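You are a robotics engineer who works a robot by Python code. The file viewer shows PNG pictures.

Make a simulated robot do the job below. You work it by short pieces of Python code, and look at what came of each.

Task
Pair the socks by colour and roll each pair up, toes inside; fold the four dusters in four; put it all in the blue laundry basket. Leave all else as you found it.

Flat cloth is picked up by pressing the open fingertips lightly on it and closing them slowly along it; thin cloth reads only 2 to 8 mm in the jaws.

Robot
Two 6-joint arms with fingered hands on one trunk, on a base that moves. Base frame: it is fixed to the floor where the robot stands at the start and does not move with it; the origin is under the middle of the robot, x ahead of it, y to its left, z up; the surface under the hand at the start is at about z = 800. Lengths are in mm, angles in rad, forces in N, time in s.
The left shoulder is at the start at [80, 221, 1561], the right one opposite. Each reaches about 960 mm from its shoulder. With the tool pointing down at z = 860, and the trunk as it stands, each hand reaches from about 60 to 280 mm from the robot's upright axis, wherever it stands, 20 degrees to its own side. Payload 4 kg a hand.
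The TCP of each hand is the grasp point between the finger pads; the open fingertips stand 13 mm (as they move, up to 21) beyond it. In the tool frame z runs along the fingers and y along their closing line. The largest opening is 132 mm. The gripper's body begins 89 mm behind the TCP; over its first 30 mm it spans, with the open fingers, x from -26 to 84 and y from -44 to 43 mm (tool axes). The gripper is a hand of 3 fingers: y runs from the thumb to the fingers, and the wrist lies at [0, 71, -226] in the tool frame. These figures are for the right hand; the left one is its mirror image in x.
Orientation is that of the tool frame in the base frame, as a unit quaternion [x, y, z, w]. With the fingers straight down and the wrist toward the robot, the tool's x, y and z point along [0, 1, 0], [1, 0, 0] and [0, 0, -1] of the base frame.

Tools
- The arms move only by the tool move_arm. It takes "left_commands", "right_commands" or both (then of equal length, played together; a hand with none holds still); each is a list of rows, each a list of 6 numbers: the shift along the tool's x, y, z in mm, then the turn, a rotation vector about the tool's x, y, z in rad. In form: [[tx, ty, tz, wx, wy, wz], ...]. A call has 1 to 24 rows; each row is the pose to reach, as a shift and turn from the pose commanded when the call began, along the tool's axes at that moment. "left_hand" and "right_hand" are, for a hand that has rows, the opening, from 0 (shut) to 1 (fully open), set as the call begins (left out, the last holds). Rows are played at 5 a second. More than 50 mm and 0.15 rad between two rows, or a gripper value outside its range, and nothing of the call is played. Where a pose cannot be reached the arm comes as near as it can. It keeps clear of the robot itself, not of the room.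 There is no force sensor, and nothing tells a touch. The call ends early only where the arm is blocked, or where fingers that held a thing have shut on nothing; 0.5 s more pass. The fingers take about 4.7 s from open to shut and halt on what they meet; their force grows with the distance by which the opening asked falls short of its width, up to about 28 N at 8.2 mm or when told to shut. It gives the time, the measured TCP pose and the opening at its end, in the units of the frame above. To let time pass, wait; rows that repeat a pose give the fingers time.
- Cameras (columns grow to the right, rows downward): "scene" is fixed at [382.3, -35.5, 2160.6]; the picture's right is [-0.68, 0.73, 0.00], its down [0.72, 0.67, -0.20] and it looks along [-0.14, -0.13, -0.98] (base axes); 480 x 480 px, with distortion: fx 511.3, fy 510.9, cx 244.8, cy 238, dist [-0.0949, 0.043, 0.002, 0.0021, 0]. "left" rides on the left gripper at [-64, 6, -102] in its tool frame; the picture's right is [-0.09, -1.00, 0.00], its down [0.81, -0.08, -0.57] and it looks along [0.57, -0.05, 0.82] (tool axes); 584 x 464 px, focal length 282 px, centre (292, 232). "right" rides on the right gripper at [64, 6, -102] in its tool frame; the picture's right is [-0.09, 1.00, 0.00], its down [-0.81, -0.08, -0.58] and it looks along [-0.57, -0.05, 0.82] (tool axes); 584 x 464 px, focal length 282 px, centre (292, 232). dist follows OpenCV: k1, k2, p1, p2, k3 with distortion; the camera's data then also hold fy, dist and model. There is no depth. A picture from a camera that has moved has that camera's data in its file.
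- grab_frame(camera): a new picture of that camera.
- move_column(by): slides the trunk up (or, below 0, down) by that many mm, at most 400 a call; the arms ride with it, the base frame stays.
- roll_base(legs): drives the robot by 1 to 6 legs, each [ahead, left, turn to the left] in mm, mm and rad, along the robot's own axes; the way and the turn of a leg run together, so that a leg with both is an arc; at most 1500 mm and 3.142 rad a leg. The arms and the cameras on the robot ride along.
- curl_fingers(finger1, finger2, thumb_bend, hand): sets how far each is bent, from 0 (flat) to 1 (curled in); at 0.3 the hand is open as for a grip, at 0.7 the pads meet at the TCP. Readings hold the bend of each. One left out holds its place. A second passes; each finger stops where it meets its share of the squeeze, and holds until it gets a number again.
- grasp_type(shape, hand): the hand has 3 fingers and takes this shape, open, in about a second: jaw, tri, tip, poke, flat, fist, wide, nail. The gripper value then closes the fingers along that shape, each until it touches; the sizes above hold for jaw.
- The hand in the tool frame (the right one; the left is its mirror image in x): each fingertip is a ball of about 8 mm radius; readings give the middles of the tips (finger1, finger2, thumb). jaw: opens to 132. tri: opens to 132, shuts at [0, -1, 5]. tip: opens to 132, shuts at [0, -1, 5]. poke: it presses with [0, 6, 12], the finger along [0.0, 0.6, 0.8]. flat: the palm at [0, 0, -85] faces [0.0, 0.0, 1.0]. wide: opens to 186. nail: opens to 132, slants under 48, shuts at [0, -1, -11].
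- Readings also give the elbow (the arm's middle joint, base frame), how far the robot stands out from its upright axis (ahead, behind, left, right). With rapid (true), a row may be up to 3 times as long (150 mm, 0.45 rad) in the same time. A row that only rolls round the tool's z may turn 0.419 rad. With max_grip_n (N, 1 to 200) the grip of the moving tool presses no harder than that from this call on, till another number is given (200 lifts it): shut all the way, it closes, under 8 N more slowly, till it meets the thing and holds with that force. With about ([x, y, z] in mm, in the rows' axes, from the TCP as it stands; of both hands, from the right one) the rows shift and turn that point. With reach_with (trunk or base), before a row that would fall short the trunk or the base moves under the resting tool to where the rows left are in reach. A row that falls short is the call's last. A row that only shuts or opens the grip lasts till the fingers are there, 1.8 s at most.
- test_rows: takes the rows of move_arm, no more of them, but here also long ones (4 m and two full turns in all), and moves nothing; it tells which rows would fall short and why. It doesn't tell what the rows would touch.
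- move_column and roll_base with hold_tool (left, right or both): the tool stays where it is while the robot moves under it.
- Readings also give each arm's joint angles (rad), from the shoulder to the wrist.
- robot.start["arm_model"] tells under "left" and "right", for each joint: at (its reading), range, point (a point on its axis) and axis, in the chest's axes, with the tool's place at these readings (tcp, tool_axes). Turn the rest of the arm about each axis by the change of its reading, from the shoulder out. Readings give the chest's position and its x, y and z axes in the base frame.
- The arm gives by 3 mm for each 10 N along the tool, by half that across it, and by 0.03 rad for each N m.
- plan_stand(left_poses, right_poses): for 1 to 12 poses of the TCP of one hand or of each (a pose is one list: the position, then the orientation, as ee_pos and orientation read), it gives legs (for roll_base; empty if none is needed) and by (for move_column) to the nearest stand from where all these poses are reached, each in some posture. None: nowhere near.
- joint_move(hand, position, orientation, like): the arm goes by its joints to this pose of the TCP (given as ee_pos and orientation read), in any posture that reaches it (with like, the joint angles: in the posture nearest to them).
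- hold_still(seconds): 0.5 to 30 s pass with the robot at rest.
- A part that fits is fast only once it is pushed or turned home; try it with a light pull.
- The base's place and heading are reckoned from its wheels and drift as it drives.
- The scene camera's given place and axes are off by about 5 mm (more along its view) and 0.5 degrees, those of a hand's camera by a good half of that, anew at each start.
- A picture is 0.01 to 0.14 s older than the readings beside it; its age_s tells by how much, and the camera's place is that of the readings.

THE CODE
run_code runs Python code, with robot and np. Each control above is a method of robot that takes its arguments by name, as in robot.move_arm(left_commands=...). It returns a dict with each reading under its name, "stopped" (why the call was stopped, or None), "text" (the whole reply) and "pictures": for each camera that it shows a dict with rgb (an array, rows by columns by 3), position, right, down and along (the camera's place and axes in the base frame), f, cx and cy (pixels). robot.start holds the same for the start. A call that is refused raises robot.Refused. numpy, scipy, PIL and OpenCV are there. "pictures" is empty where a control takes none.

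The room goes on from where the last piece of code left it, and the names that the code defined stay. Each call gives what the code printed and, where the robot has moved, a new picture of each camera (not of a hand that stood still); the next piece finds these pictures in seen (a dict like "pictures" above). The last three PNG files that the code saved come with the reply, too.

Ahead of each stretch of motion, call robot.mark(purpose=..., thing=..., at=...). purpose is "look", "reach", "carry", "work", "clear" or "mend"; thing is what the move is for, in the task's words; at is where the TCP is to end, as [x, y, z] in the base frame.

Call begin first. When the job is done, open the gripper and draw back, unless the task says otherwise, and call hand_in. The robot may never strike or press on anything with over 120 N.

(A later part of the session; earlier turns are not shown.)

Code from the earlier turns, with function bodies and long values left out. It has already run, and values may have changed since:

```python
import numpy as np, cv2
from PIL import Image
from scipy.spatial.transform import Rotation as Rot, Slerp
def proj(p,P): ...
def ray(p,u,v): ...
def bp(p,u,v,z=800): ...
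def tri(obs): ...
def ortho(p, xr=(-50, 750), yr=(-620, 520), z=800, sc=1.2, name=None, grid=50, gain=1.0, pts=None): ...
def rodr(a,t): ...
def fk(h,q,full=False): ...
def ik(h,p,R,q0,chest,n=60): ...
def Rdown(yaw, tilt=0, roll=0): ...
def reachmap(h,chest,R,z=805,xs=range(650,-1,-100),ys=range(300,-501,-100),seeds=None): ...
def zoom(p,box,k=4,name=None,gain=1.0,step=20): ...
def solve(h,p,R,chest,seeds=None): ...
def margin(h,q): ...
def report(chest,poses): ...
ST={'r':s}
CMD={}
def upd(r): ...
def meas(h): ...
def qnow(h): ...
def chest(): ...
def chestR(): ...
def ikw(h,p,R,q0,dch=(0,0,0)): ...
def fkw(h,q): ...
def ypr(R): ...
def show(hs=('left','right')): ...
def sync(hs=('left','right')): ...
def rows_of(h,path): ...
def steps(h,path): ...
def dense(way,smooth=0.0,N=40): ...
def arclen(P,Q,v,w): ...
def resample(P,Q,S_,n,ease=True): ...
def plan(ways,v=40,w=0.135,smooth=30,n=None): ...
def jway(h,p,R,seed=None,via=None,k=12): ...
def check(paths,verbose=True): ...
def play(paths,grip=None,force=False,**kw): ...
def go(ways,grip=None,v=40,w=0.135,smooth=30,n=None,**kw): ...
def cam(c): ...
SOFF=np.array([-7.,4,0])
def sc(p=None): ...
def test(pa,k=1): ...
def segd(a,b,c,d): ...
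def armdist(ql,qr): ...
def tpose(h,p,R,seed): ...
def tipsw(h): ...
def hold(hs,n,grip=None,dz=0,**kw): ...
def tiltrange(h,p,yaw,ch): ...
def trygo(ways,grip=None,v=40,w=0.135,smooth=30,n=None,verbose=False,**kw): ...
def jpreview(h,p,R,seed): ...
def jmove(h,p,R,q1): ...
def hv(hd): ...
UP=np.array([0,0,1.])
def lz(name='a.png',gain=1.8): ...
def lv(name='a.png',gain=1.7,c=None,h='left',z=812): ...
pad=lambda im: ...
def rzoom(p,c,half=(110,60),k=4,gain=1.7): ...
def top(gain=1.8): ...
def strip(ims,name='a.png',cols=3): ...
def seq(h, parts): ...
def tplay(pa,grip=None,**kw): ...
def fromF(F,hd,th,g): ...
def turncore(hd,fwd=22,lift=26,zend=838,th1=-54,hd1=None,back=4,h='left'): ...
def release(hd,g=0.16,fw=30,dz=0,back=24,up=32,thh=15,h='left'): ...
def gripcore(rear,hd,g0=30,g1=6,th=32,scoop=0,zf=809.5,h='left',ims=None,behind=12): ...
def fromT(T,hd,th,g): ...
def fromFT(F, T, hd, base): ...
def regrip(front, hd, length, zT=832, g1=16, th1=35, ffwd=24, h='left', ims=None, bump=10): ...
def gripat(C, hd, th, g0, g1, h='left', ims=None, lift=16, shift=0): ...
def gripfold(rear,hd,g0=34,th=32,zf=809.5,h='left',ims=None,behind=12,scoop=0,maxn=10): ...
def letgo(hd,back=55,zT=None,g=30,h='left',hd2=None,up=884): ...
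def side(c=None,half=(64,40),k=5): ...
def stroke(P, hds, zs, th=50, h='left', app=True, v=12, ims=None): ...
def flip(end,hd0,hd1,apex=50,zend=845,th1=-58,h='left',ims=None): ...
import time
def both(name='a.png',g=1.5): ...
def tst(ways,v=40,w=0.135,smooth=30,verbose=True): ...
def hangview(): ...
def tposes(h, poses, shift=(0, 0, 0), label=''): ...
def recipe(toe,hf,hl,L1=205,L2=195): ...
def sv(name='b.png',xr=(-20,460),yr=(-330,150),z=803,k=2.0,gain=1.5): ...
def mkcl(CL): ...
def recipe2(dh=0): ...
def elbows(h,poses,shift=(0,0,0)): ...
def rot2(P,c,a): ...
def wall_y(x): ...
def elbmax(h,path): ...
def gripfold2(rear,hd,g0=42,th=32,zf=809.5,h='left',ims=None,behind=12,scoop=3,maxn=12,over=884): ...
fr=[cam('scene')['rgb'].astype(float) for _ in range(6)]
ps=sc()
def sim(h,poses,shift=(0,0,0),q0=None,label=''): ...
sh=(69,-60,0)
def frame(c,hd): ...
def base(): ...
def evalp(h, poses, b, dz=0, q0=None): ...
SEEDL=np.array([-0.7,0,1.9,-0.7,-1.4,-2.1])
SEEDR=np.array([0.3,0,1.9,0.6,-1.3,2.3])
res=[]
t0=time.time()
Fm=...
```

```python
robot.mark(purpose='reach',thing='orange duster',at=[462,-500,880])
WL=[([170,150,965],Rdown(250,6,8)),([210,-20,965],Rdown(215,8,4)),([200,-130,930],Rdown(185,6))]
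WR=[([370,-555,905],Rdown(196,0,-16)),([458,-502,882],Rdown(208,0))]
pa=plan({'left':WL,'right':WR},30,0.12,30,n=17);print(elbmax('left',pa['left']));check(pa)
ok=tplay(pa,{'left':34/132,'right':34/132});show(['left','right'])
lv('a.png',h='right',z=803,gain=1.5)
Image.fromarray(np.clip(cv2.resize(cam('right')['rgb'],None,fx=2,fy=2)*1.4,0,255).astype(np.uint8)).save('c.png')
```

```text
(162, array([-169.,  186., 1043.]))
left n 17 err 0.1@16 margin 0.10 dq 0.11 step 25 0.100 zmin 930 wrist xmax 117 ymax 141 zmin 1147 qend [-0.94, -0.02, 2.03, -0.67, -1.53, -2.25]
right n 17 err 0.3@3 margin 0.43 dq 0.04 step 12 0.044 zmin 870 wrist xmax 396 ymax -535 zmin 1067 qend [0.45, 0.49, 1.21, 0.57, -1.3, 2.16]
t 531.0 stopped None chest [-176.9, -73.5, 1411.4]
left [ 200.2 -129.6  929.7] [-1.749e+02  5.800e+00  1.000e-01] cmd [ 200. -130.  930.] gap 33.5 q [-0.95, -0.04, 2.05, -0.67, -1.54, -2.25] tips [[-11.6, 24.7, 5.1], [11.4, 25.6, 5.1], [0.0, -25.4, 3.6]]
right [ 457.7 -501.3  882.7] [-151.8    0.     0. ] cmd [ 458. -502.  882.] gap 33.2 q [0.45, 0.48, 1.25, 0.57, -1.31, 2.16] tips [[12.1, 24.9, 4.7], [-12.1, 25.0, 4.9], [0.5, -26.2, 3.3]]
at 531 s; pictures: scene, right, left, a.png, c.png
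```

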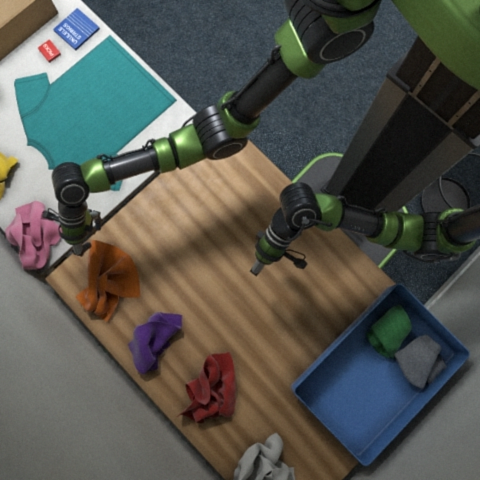

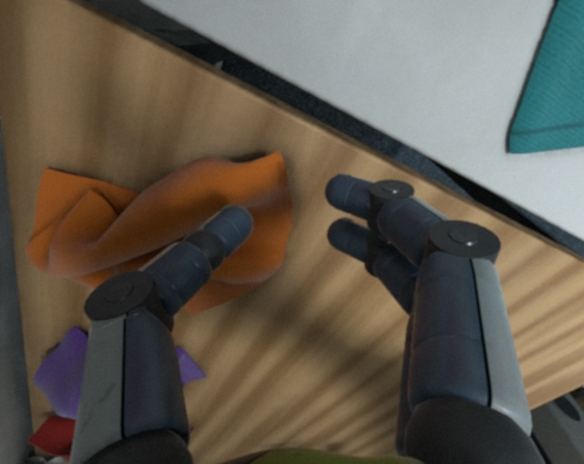

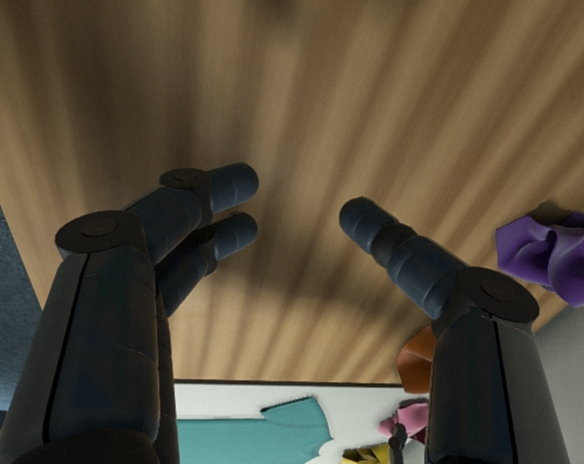

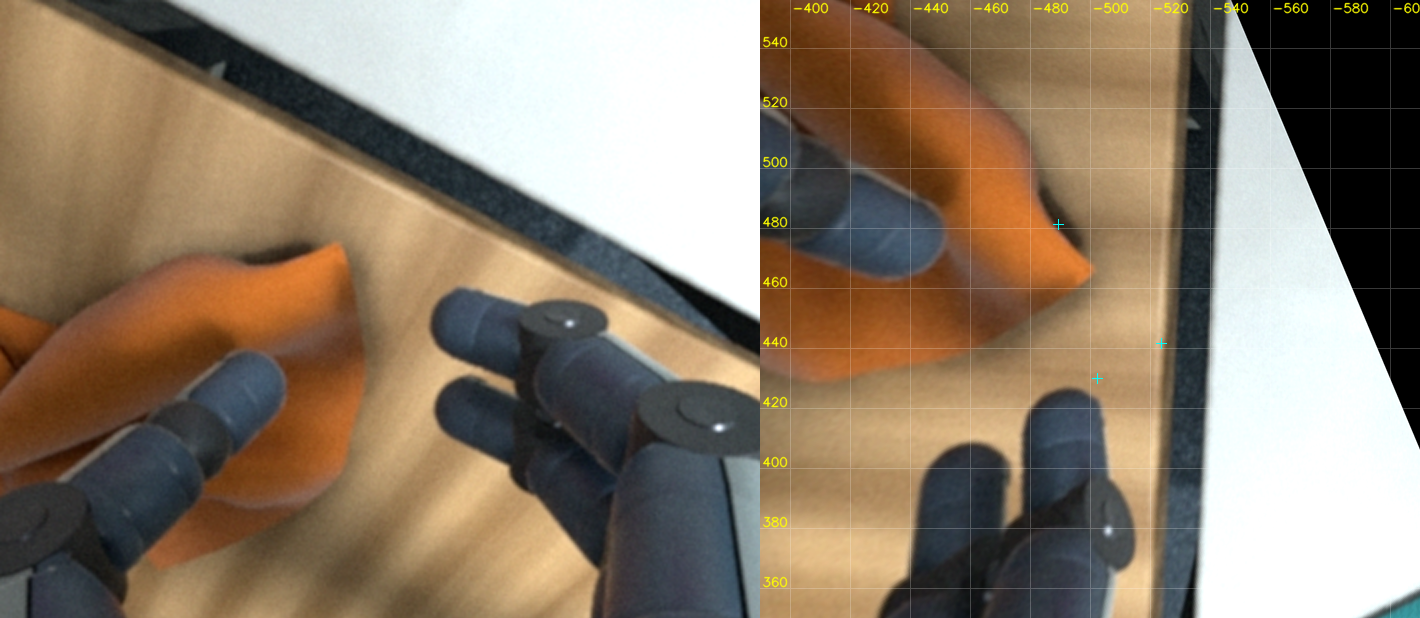

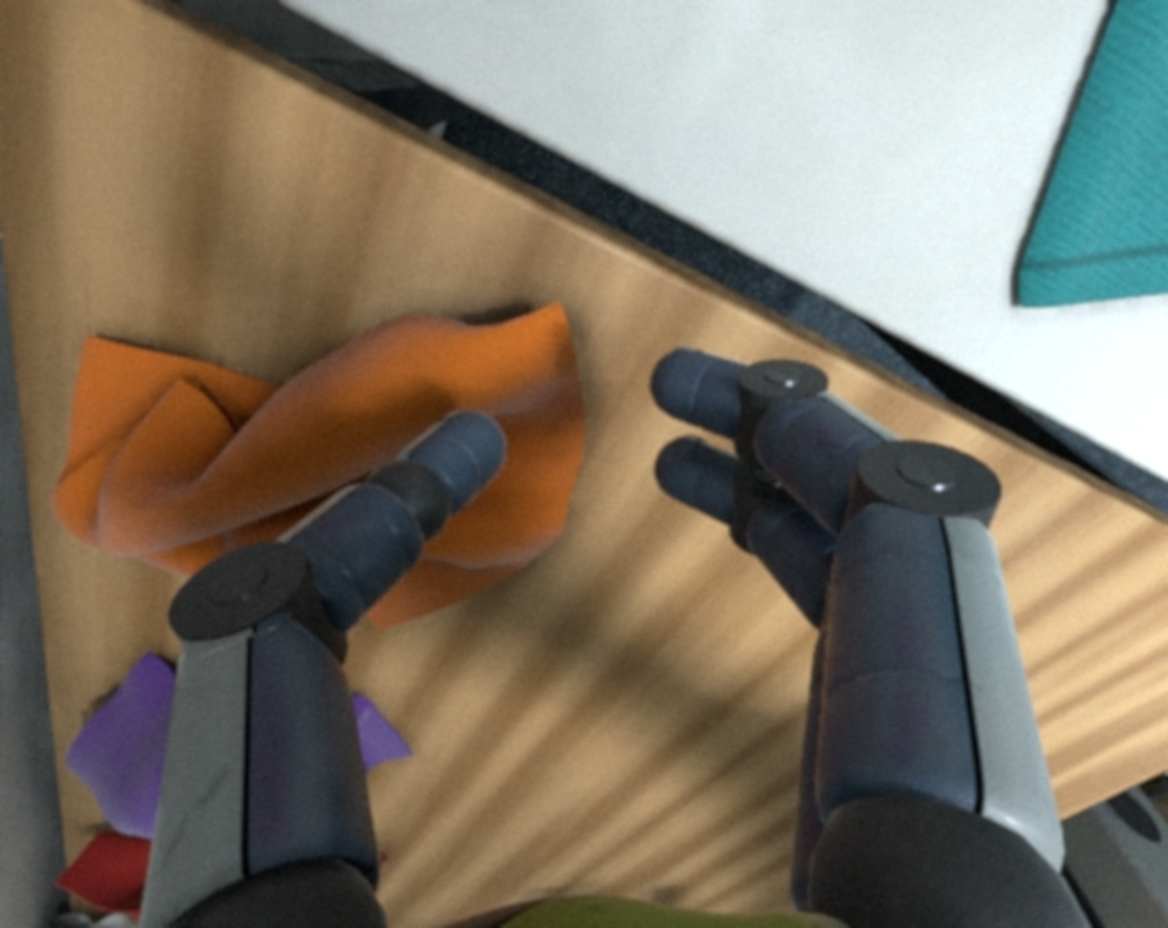

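```python
pr=cam('right');ps=sc()
print('SOFF',SOFF)
def S(x,y,z): return proj(ps,np.array([x,y,z],float))
print('C3 hand',bp(pr,44,168,803),' scene',bp(ps,*S(602,-437,815),803))
print('purple hand',bp(pr,205.5,377,803),' scene',bp(ps,*S(441,-196,815),803))
print('C1 hand',bp(pr,190,313.5,803),' scene',bp(ps,*S(484,-312,815),803))
print('C2',tri([(pr,280,152),(ps,*S(466,-516,815))]))
print('C3',tri([(pr,44,168),(ps,*S(602,-437,815))]))
print('C1',tri([(pr,190,313.5),(ps,*S(484,-312,815))]))
for u,v in ((200,50),(300,107),(430,160)): print(bp(pr,u,v,800.5))
a=zoom(pr,(150,100,400,330),4,gain=1.8,step=20,name='a.png')
```

```text
SOFF [-7.  4.  0.]
C3 hand [ 608.91742467 -428.82942356  803.        ]  scene [ 604.04563564 -440.68205754  803.        ]
purple hand [ 446.92116922 -201.97571532  803.        ]  scene [ 441.59416772 -197.48830741  803.        ]
C1 hand [ 488.01646111 -315.10077149  803.        ]  scene [ 484.98433643 -314.54246964  803.        ]
C2 (array([ 466.44197637, -510.39279302,  829.81382982]), [array([2.6, 0.4]), array([-0.3,  0.5])])
C3 (array([ 601.73918116, -437.09010529,  814.08407217]), [array([-1. , -0.5]), array([ 0.2, -0.1])])
C1 (array([ 486.53058766, -314.61971482,  802.49919726]), [array([1.5, 0.2]), array([-0.4,  0.4])])
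[ 526.36004862 -536.36209733  800.5       ]
[ 463.96151627 -530.89265449  800.5       ]
[ 369.16636531 -534.32348301  800.5       ]
at 531 s; pictures: a.png
```

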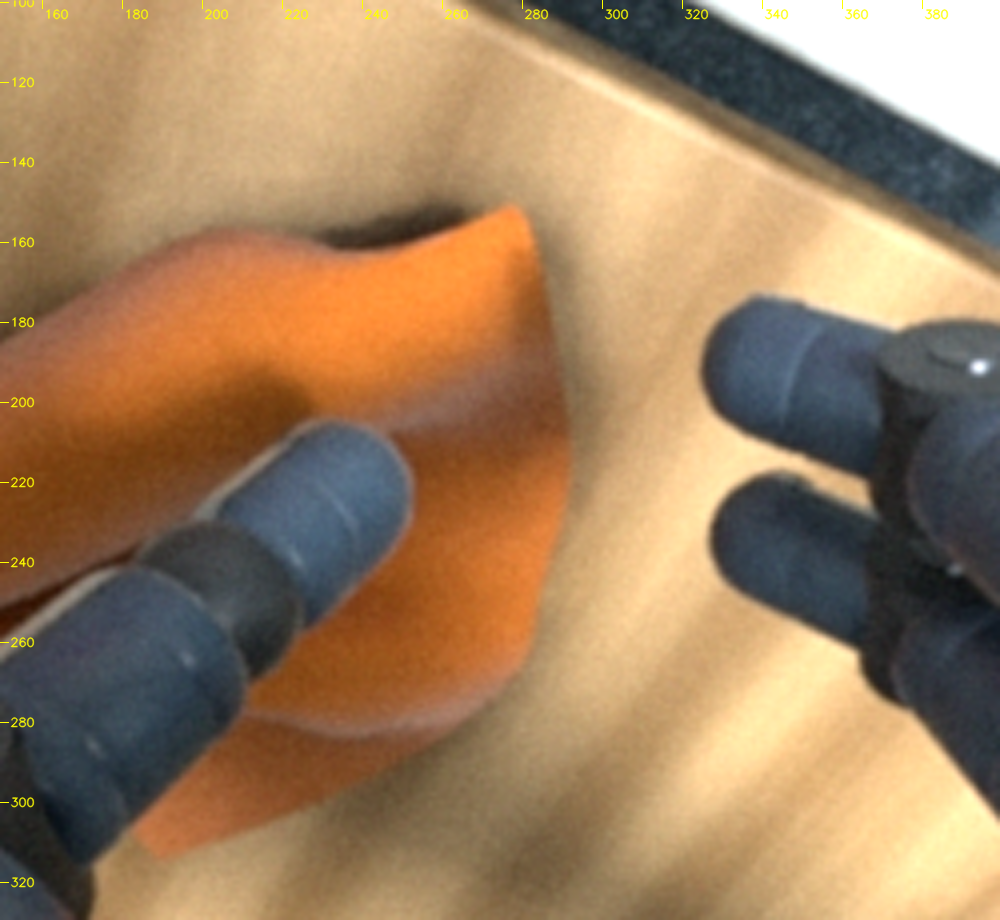

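```python
SOFF=np.array([-4.,2,0])
def topv(h,gain=1.7): 
    box=(130,70,470,330) if h=='left' else (114,70,454,330)
    return cv2.resize(zoom(cam(h),box,2,gain=gain,step=0),(523,400),interpolation=cv2.INTER_AREA)
def epinch(h,E,hd,th=10,g=33,behind=9,adv=24,zf=809.5,ims=None,maxn=14,via=None):
    # fingers come down just outside the edge point E, thumb on the cloth; shut while advancing
    H=hv(hd);F0=np.r_[E,zf]-behind*H
    p0,R0=fromF(F0,hd,th,g)
    if not trygo({h:(via or [])+[(p0+UP*28-4*H,R0),(p0,R0)]},grip={h:g/132},v=22,w=0.14,smooth=12): return False
    if ims is not None: ims.append(topv(h))
    n=int(np.ceil((g-3)/5.6))
    rows=[fromF(F0+adv*H*(i+1)/n,hd,th,g+(3-g)*(i+1)/n) for i in range(n)]
    ok=tplay({h:rows},{h:0},max_grip_n=maxn)
    if ims is not None: ims.append(topv(h))
    return ok
robot.mark(purpose='reach',thing='orange duster',at=[468,-483,818])
ims=[]
ok=epinch('right',[455,-488],28,th=10,g=33,behind=9,adv=24,ims=ims);show(['right'])
robot.mark(purpose='carry',thing='orange duster',at=[330,-385,840])
p1=CMD['right'][0].copy()
ok=ok and trygo({'right':[(p1+[-10,2,22],Rdown(210,10))]},v=15)
ims.append(topv('right'));strip(ims,'a.png',3)
```

```text
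t 534.6 stopped None chest [-177.6, -73.3, 1411.4]
right [ 474.9 -476.7  817.4] [-1.52e+02  1.01e+01  1.00e-01] cmd [ 475.7 -477.   816.1] gap 0.0 q [0.45, 0.44, 1.08, 0.79, -1.06, 1.96] tips [[11.6, 10.1, 5.9], [-12.4, 6.4, 5.0], [-0.1, -6.2, 4.8]]
at 536 s; pictures: scene, right, a.png
```

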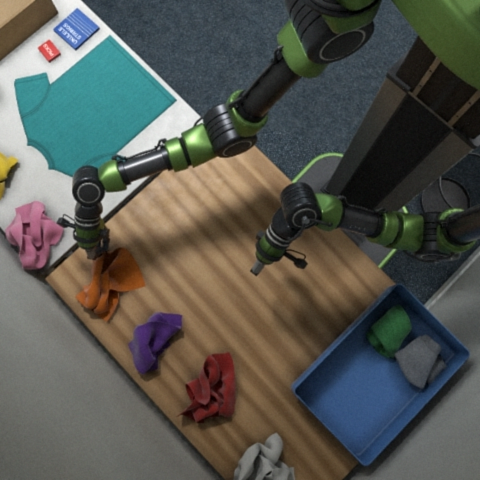

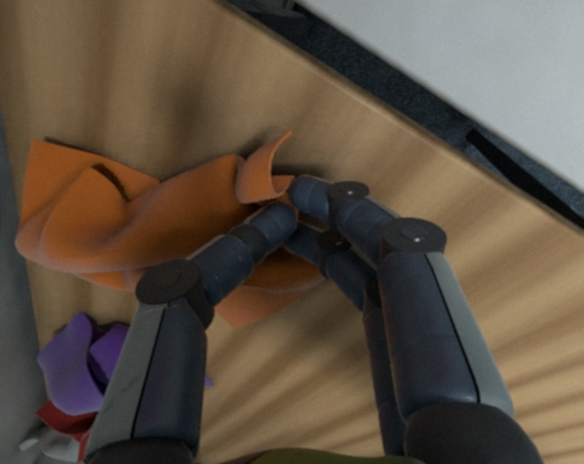

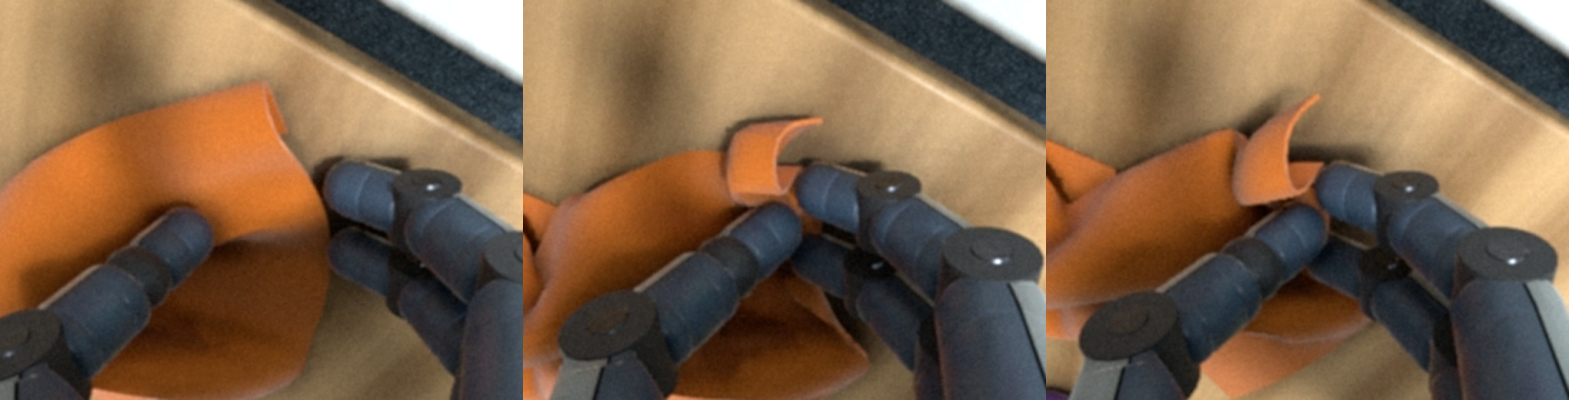

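```python
robot.mark(purpose='carry',thing='orange duster',at=[340,-390,900])
ok=trygo({'right':[([440,-460,880],Rdown(213,10)),([340,-390,905],Rdown(225,10))]},v=25,verbose=True);show(['right'])
def big(h,name,g=1.5,k=2): Image.fromarray(np.clip(cv2.resize(cam(h)['rgb'],None,fx=k,fy=k,interpolation=cv2.INTER_CUBIC)*g,0,255).astype(np.uint8)).save(name)
def two(name='a.png',g=1.5,k=1.6):
    Image.fromarray(np.clip(np.hstack([cv2.resize(cam(h)['rgb'],None,fx=k,fy=k,interpolation=cv2.INTER_CUBIC) for h in ('left','right')])*g,0,255).astype(np.uint8)).save(name)
two();sv(xr=(100,640),yr=(-560,-40),z=810,k=1.8)
```

```text
right n 8 err 0.3@0 margin 0.47 dq 0.11 step 25 0.042 zmin 850 wrist xmax 365 ymax -467 zmin 1060 qend [0.44, 0.08, 1.82, 0.81, -1.54, 2.04]
t 538.3 stopped None chest [-177.8, -73.0, 1411.4]
right [ 340.  -389.1  906.1] [-135.    10.1    0.2] cmd [ 340. -390.  905.] gap 0.0 q [0.44, 0.07, 1.83, 0.81, -1.54, 2.04] tips [[11.9, 8.7, 7.2], [-11.1, 2.7, 5.1], [-0.8, -5.3, 3.9]]
at 538 s; pictures: scene, right, a.png, b.png
```

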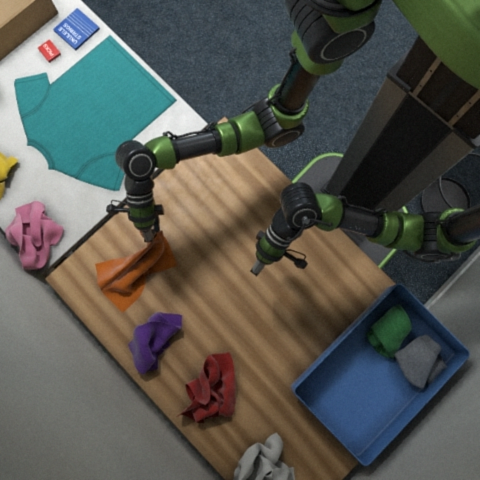

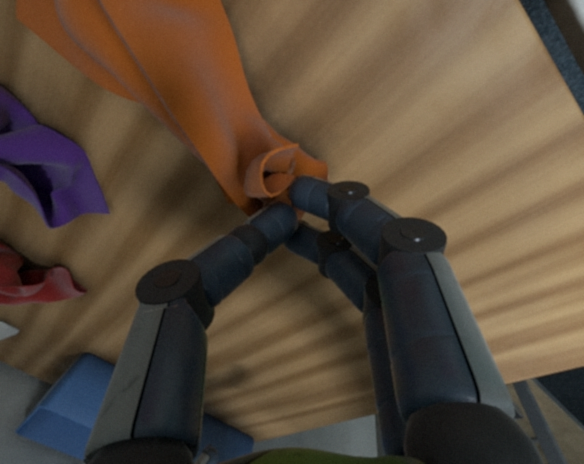

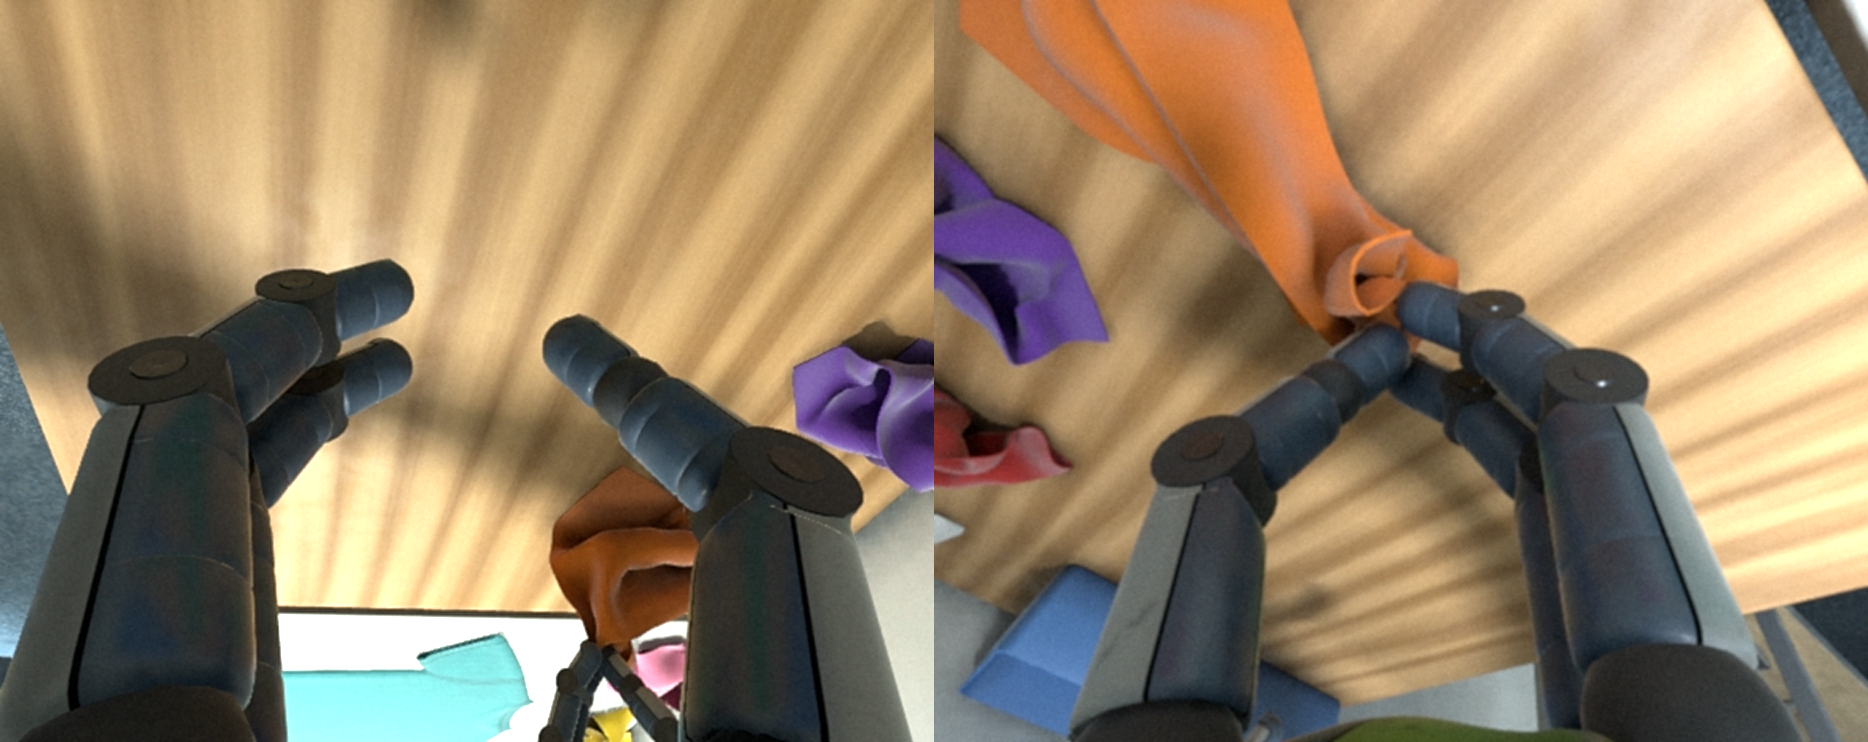

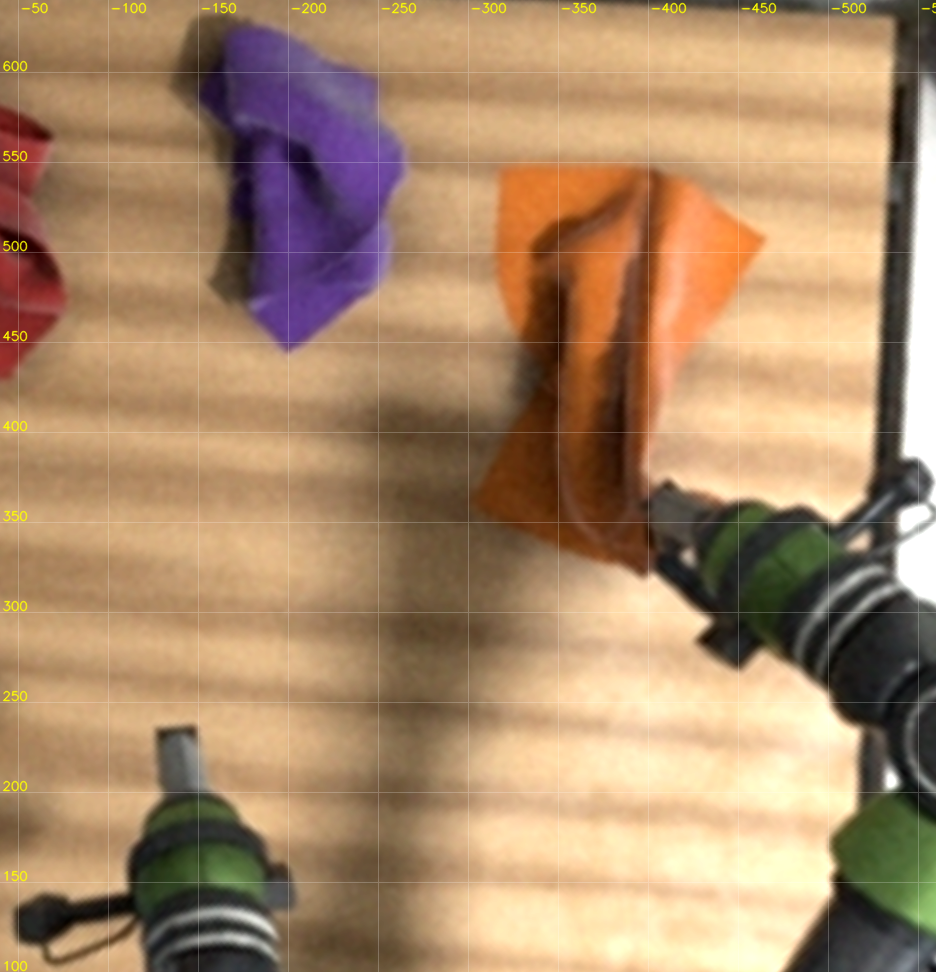

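```python
robot.mark(purpose='reach',thing='orange duster',at=[325,-305,880])
ok=trygo({'right':[([290,-465,868],Rdown(215,10))],'left':[([322,-305,882],Rdown(168,4))]},v=25,verbose=True)
lv('a.png',z=802);sv(xr=(100,640),yr=(-560,-40),z=805,k=1.8)
```

```text
right n 10 err 0.1@2 margin 0.47 dq 0.02 step 11 0.019 zmin 868 wrist xmax 259 ymax -471 zmin 1078 qend [0.66, 0.01, 1.79, 0.82, -1.5, 1.94]
left n 10 err 0.3@9 margin 0.49 dq 0.11 step 24 0.033 zmin 882 wrist xmax 237 ymax -148 zmin 1102 qend [-0.91, 0.48, 1.21, -0.52, -1.12, -2.35]
at 541 s; pictures: scene, right, left, a.png, b.png
```

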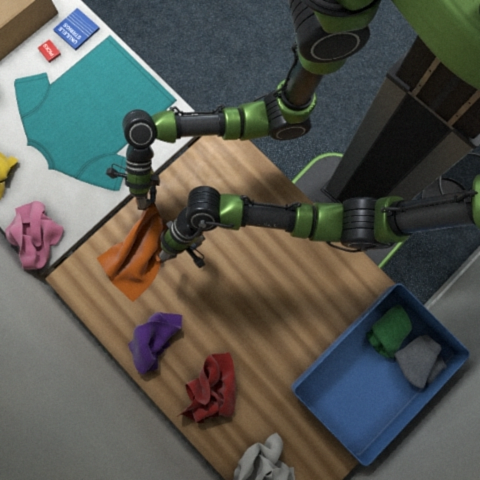

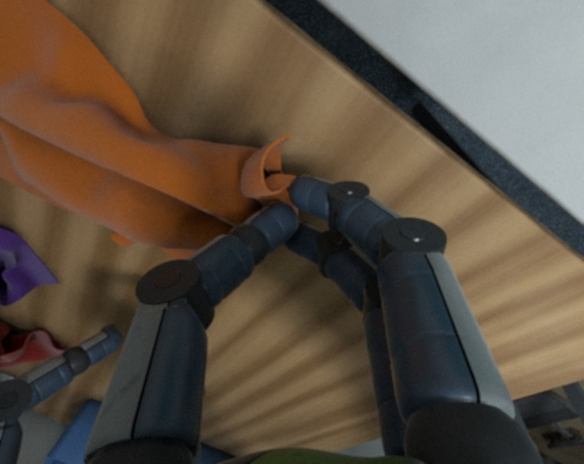

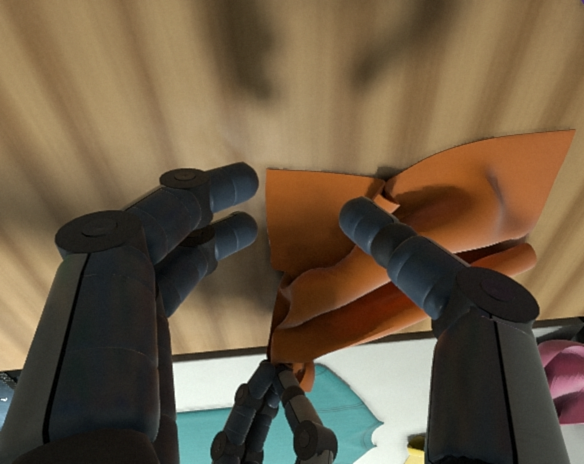

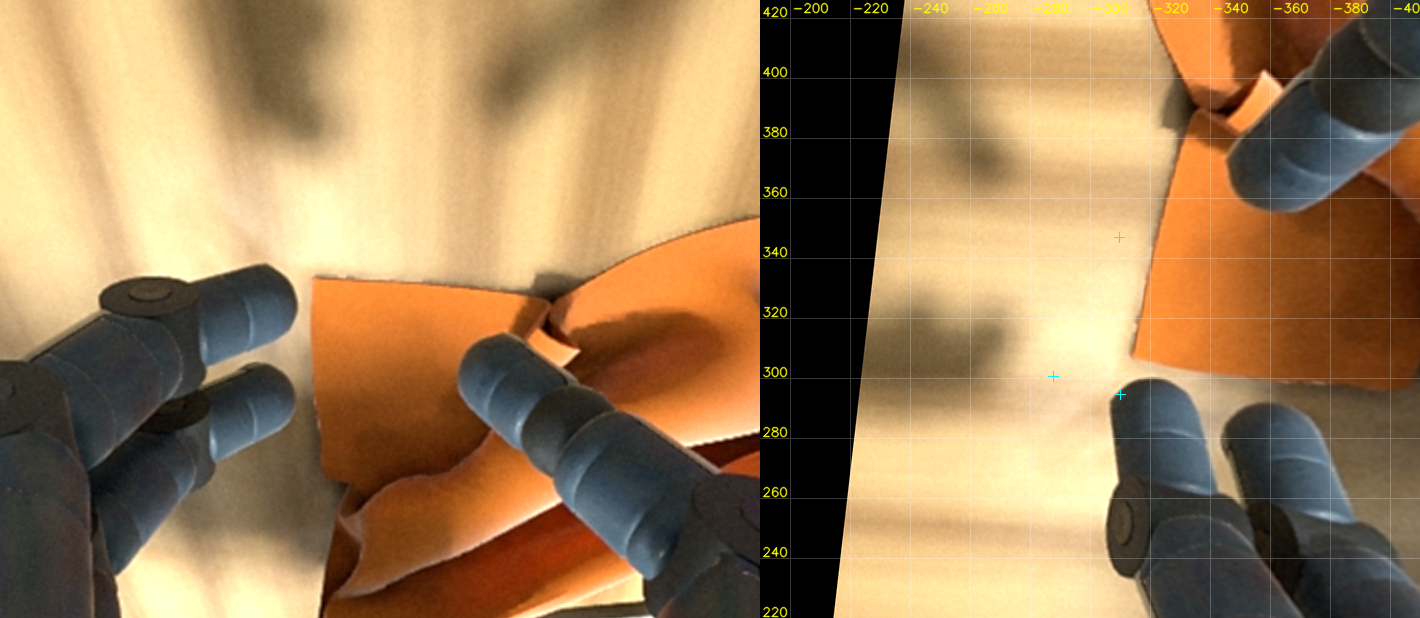

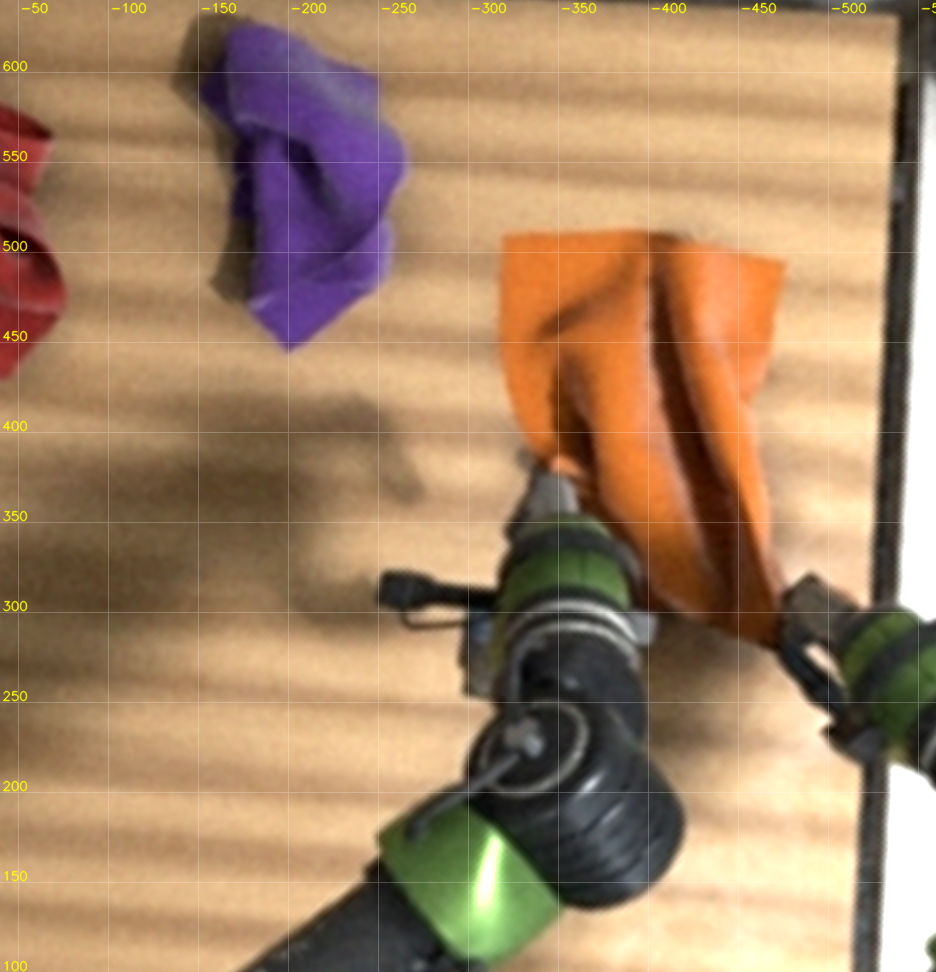

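```python
robot.mark(purpose='reach',thing='orange duster',at=[325,-337,813])
ims=[]
ok=epinch('left',[304,-333],-11,th=0,g=27,behind=-2,adv=12,zf=808.5,ims=ims,maxn=16);show(['left'])
p1=CMD['left'][0].copy()
robot.mark(purpose='work',thing='orange duster',at=(p1+[0,8,25]).tolist())
ok=ok and trygo({'left':[(p1+[0,8,25],Rdown(170,2))]},v=14)
ims.append(topv('left'));strip(ims,'a.png',3);show(['left'])
```

```text
t 545.1 stopped None chest [-177.5, -74.2, 1411.4]
left [ 327.1 -338.5  815.9] [1.688e+02 2.000e-01 1.000e-01] cmd [ 327.1 -337.5  813.5] gap 0.0 q [-0.92, 0.66, 0.74, -0.57, -0.92, -2.17] tips [[-11.6, 3.6, 5.4], [12.1, 3.9, 5.9], [0.4, -7.2, 3.8]]
t 546.1 stopped None chest [-177.2, -74.2, 1411.4]
left [ 326.8 -329.1  838.4] [169.9   1.9   0.2] cmd [ 327.1 -329.5  838.5] gap 0.0 q [-0.92, 0.58, 0.94, -0.56, -1.01, -2.21] tips [[-11.6, 3.6, 5.4], [12.8, 5.0, 5.5], [0.4, -7.2, 3.8]]
at 546 s; pictures: scene, left, a.png
```

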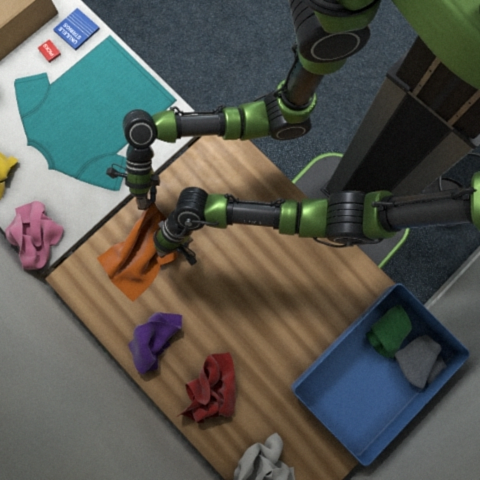

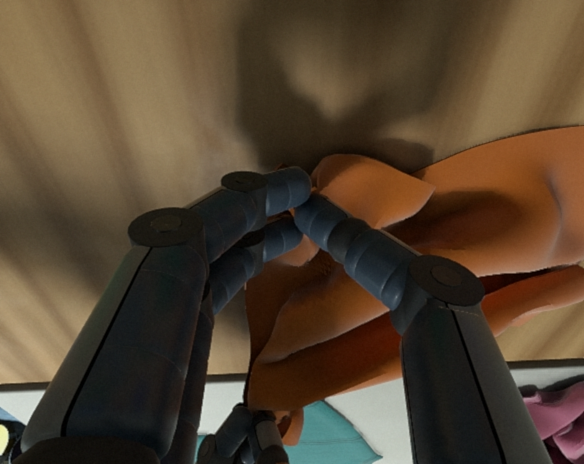

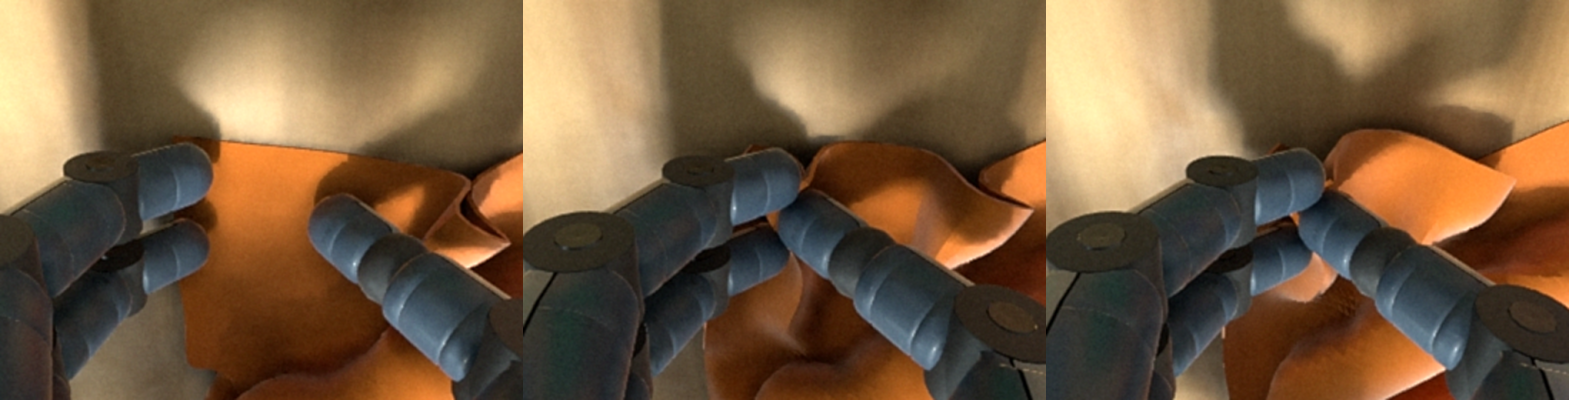

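```python
def pair(c,z,w,hd,tilt,toe=(0,0)):
    Lf=hv(hd+90);c=np.r_[c,z].astype(float)
    return (c+Lf*w/2,Rdown(180+hd+toe[0],tilt)),(c-Lf*w/2,Rdown(180+hd+toe[1],tilt))
def pways(specs):
    P=[pair(*s) for s in specs];return {'left':[p[0] for p in P],'right':[p[1] for p in P]}
for c in ((265,-265),(285,-285),(300,-280)):
  for hd in (22,28):
    Fm=frame(c,hd);m=[]
    for h,sg,sd in (('left',1,SEEDL),('right',-1,SEEDR)):
        yw=180+hd
        P=[(Fm(130,sg*115,1085),Rdown(yw,35)),(Fm(0,sg*115,930),Rdown(yw,15)),(Fm(-120,sg*115,815),Rdown(yw,0)),(Fm(0,sg*115,915),Rdown(yw,-10)),(Fm(120,sg*115,825),Rdown(yw,-25))]
        m.append(evalp(h,P,chest()[:2],q0=sd))
    print(c,hd,np.round(m,2))
robot.mark(purpose='work',thing='orange duster',at=[330,-230,1040])
W=pways([((335,-375),920,165,5,10,(-8,25)),((375,-315),1045,192,24,30,(-4,6))])
ok=trygo(W,v=28,verbose=True);show(['left','right'])
two();sv(xr=(100,640),yr=(-560,-40),z=1000,k=1.8)
```

```text
(265, -265) 22 [0.26 0.17]
(265, -265) 28 [0.2 0.3]
(285, -285) 22 [0.28 0.33]
(285, -285) 28 [0.22 0.35]
(300, -280) 22 [0.3  0.29]
(300, -280) 28 [0.24 0.27]
left n 10 err 0.3@9 margin 0.46 dq 0.14 step 25 0.096 zmin 852 wrist xmax 244 ymax -285 zmin 1074 qend [-1.01, 0.43, 1.6, -1.17, -1.55, -2.07]
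right n 10 err 0.2@9 margin 0.52 dq 0.08 step 25 0.057 zmin 879 wrist xmax 263 ymax -490 zmin 1089 qend [0.49, 0.19, 1.96, 0.96, -1.34, 2.32]
t 548.7 stopped None chest [-177.0, -74.0, 1411.4]
left [ 335.7 -226.9 1045. ] [-160.1   29.8    0.2] cmd [ 336.  -227.3 1045. ] gap 0.0 q [-1.01, 0.42, 1.62, -1.17, -1.55, -2.08] tips [[-11.6, 3.6, 5.4], [12.8, 5.0, 5.5], [-0.3, -5.8, 4.3]]
right [ 413.4 -402.3 1046.4] [-150.    29.9    0. ] cmd [ 414.  -402.7 1045. ] gap 0.0 q [0.49, 0.18, 1.98, 0.96, -1.35, 2.33] tips [[11.8, 4.5, 5.1], [-11.7, 3.1, 5.2], [0.6, -4.0, 3.9]]
at 550 s; pictures: scene, right, left, a.png, b.png
```

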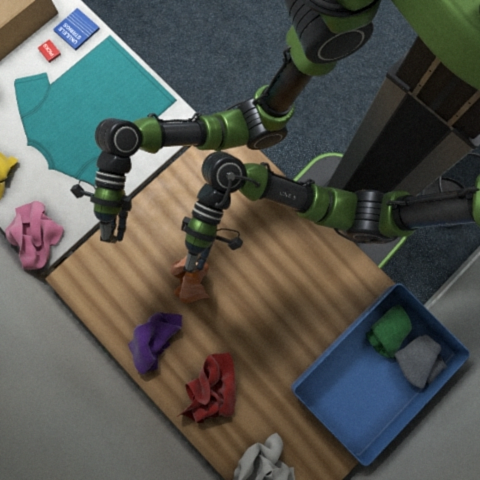

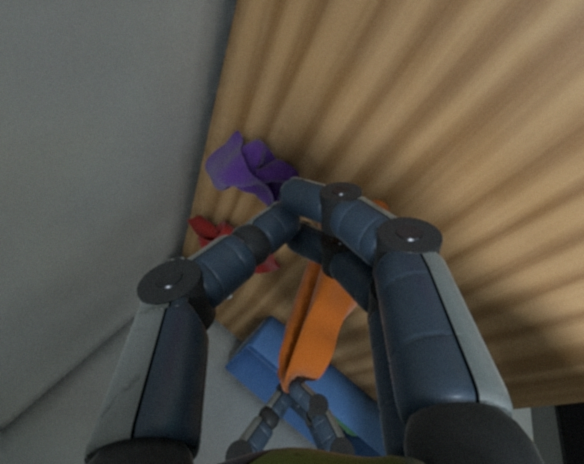

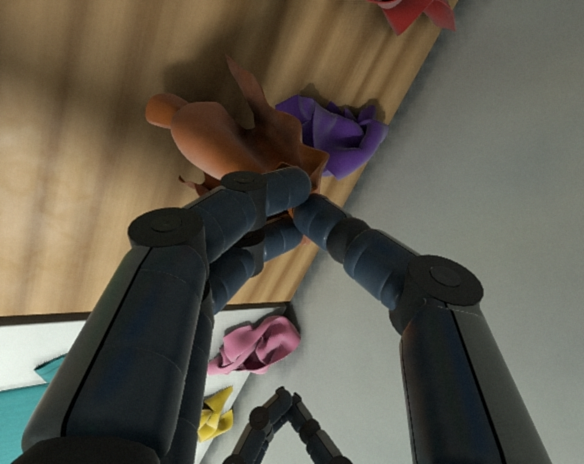

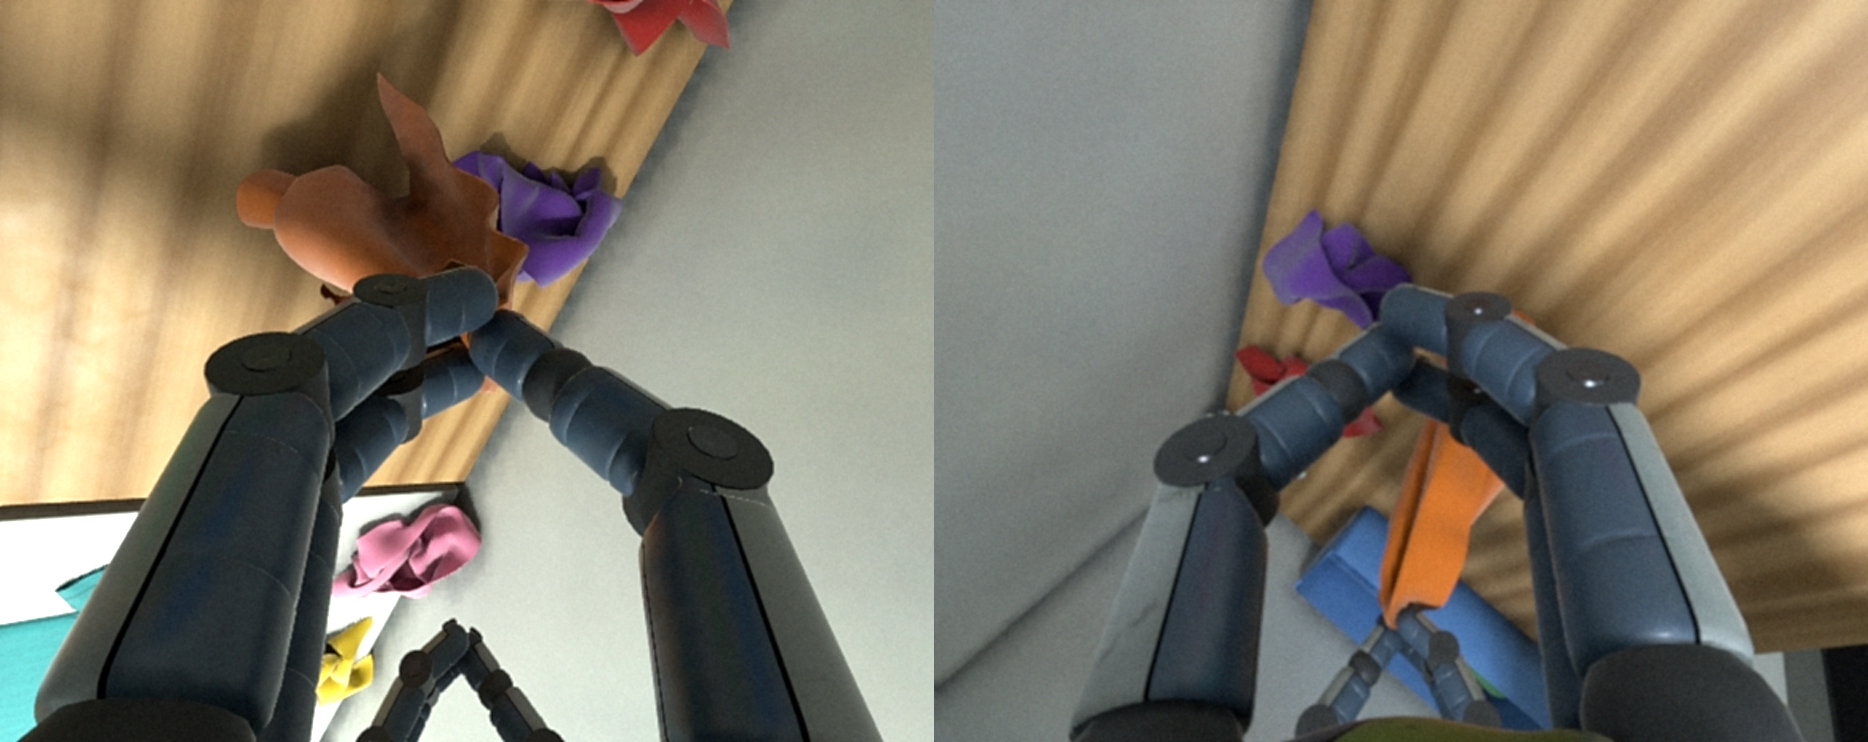

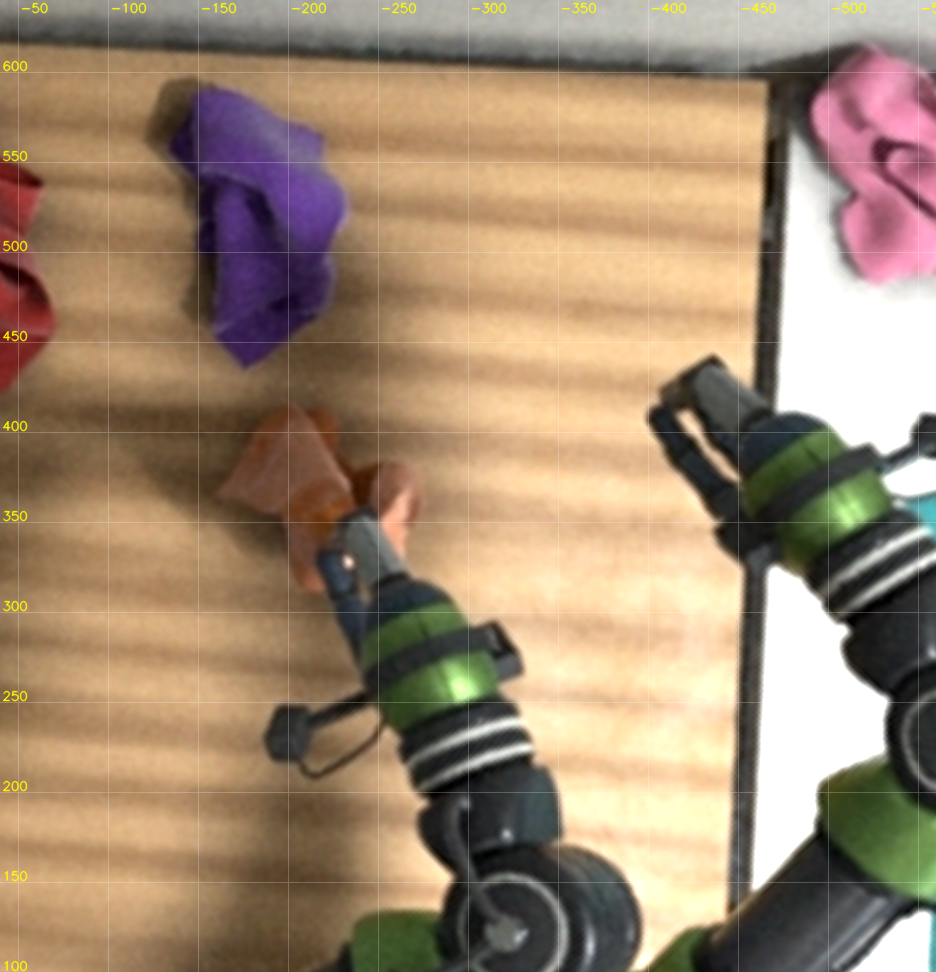

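```python
robot.mark(purpose='mend',thing='orange duster',at=[125,-170,830])
ok=trygo({'left':[([240,-200,950],Rdown(197,20)),([160,-178,860],Rdown(194,10)),([125,-170,832],Rdown(192,6))],'right':[([330,-440,980],Rdown(208,15)),([250,-440,910],Rdown(205,4))]},grip={'right':30/132},v=26,verbose=True)
two();sv(xr=(40,580),yr=(-560,-40),z=805,k=1.8)
```

```text
left n 13 err 0.2@0 margin 0.40 dq 0.05 step 25 0.044 zmin 832 wrist xmax 164 ymax -189 zmin 1049 qend [-1.19, -0.05, 1.77, -0.79, -1.56, -1.79]
right n 13 err 0.2@0 margin 0.48 dq 0.03 step 18 0.043 zmin 910 wrist xmax 258 ymax -476 zmin 1130 qend [0.59, -0.1, 2.07, 0.64, -1.51, 2.23]
at 553 s; pictures: scene, right, left, a.png, b.png
```

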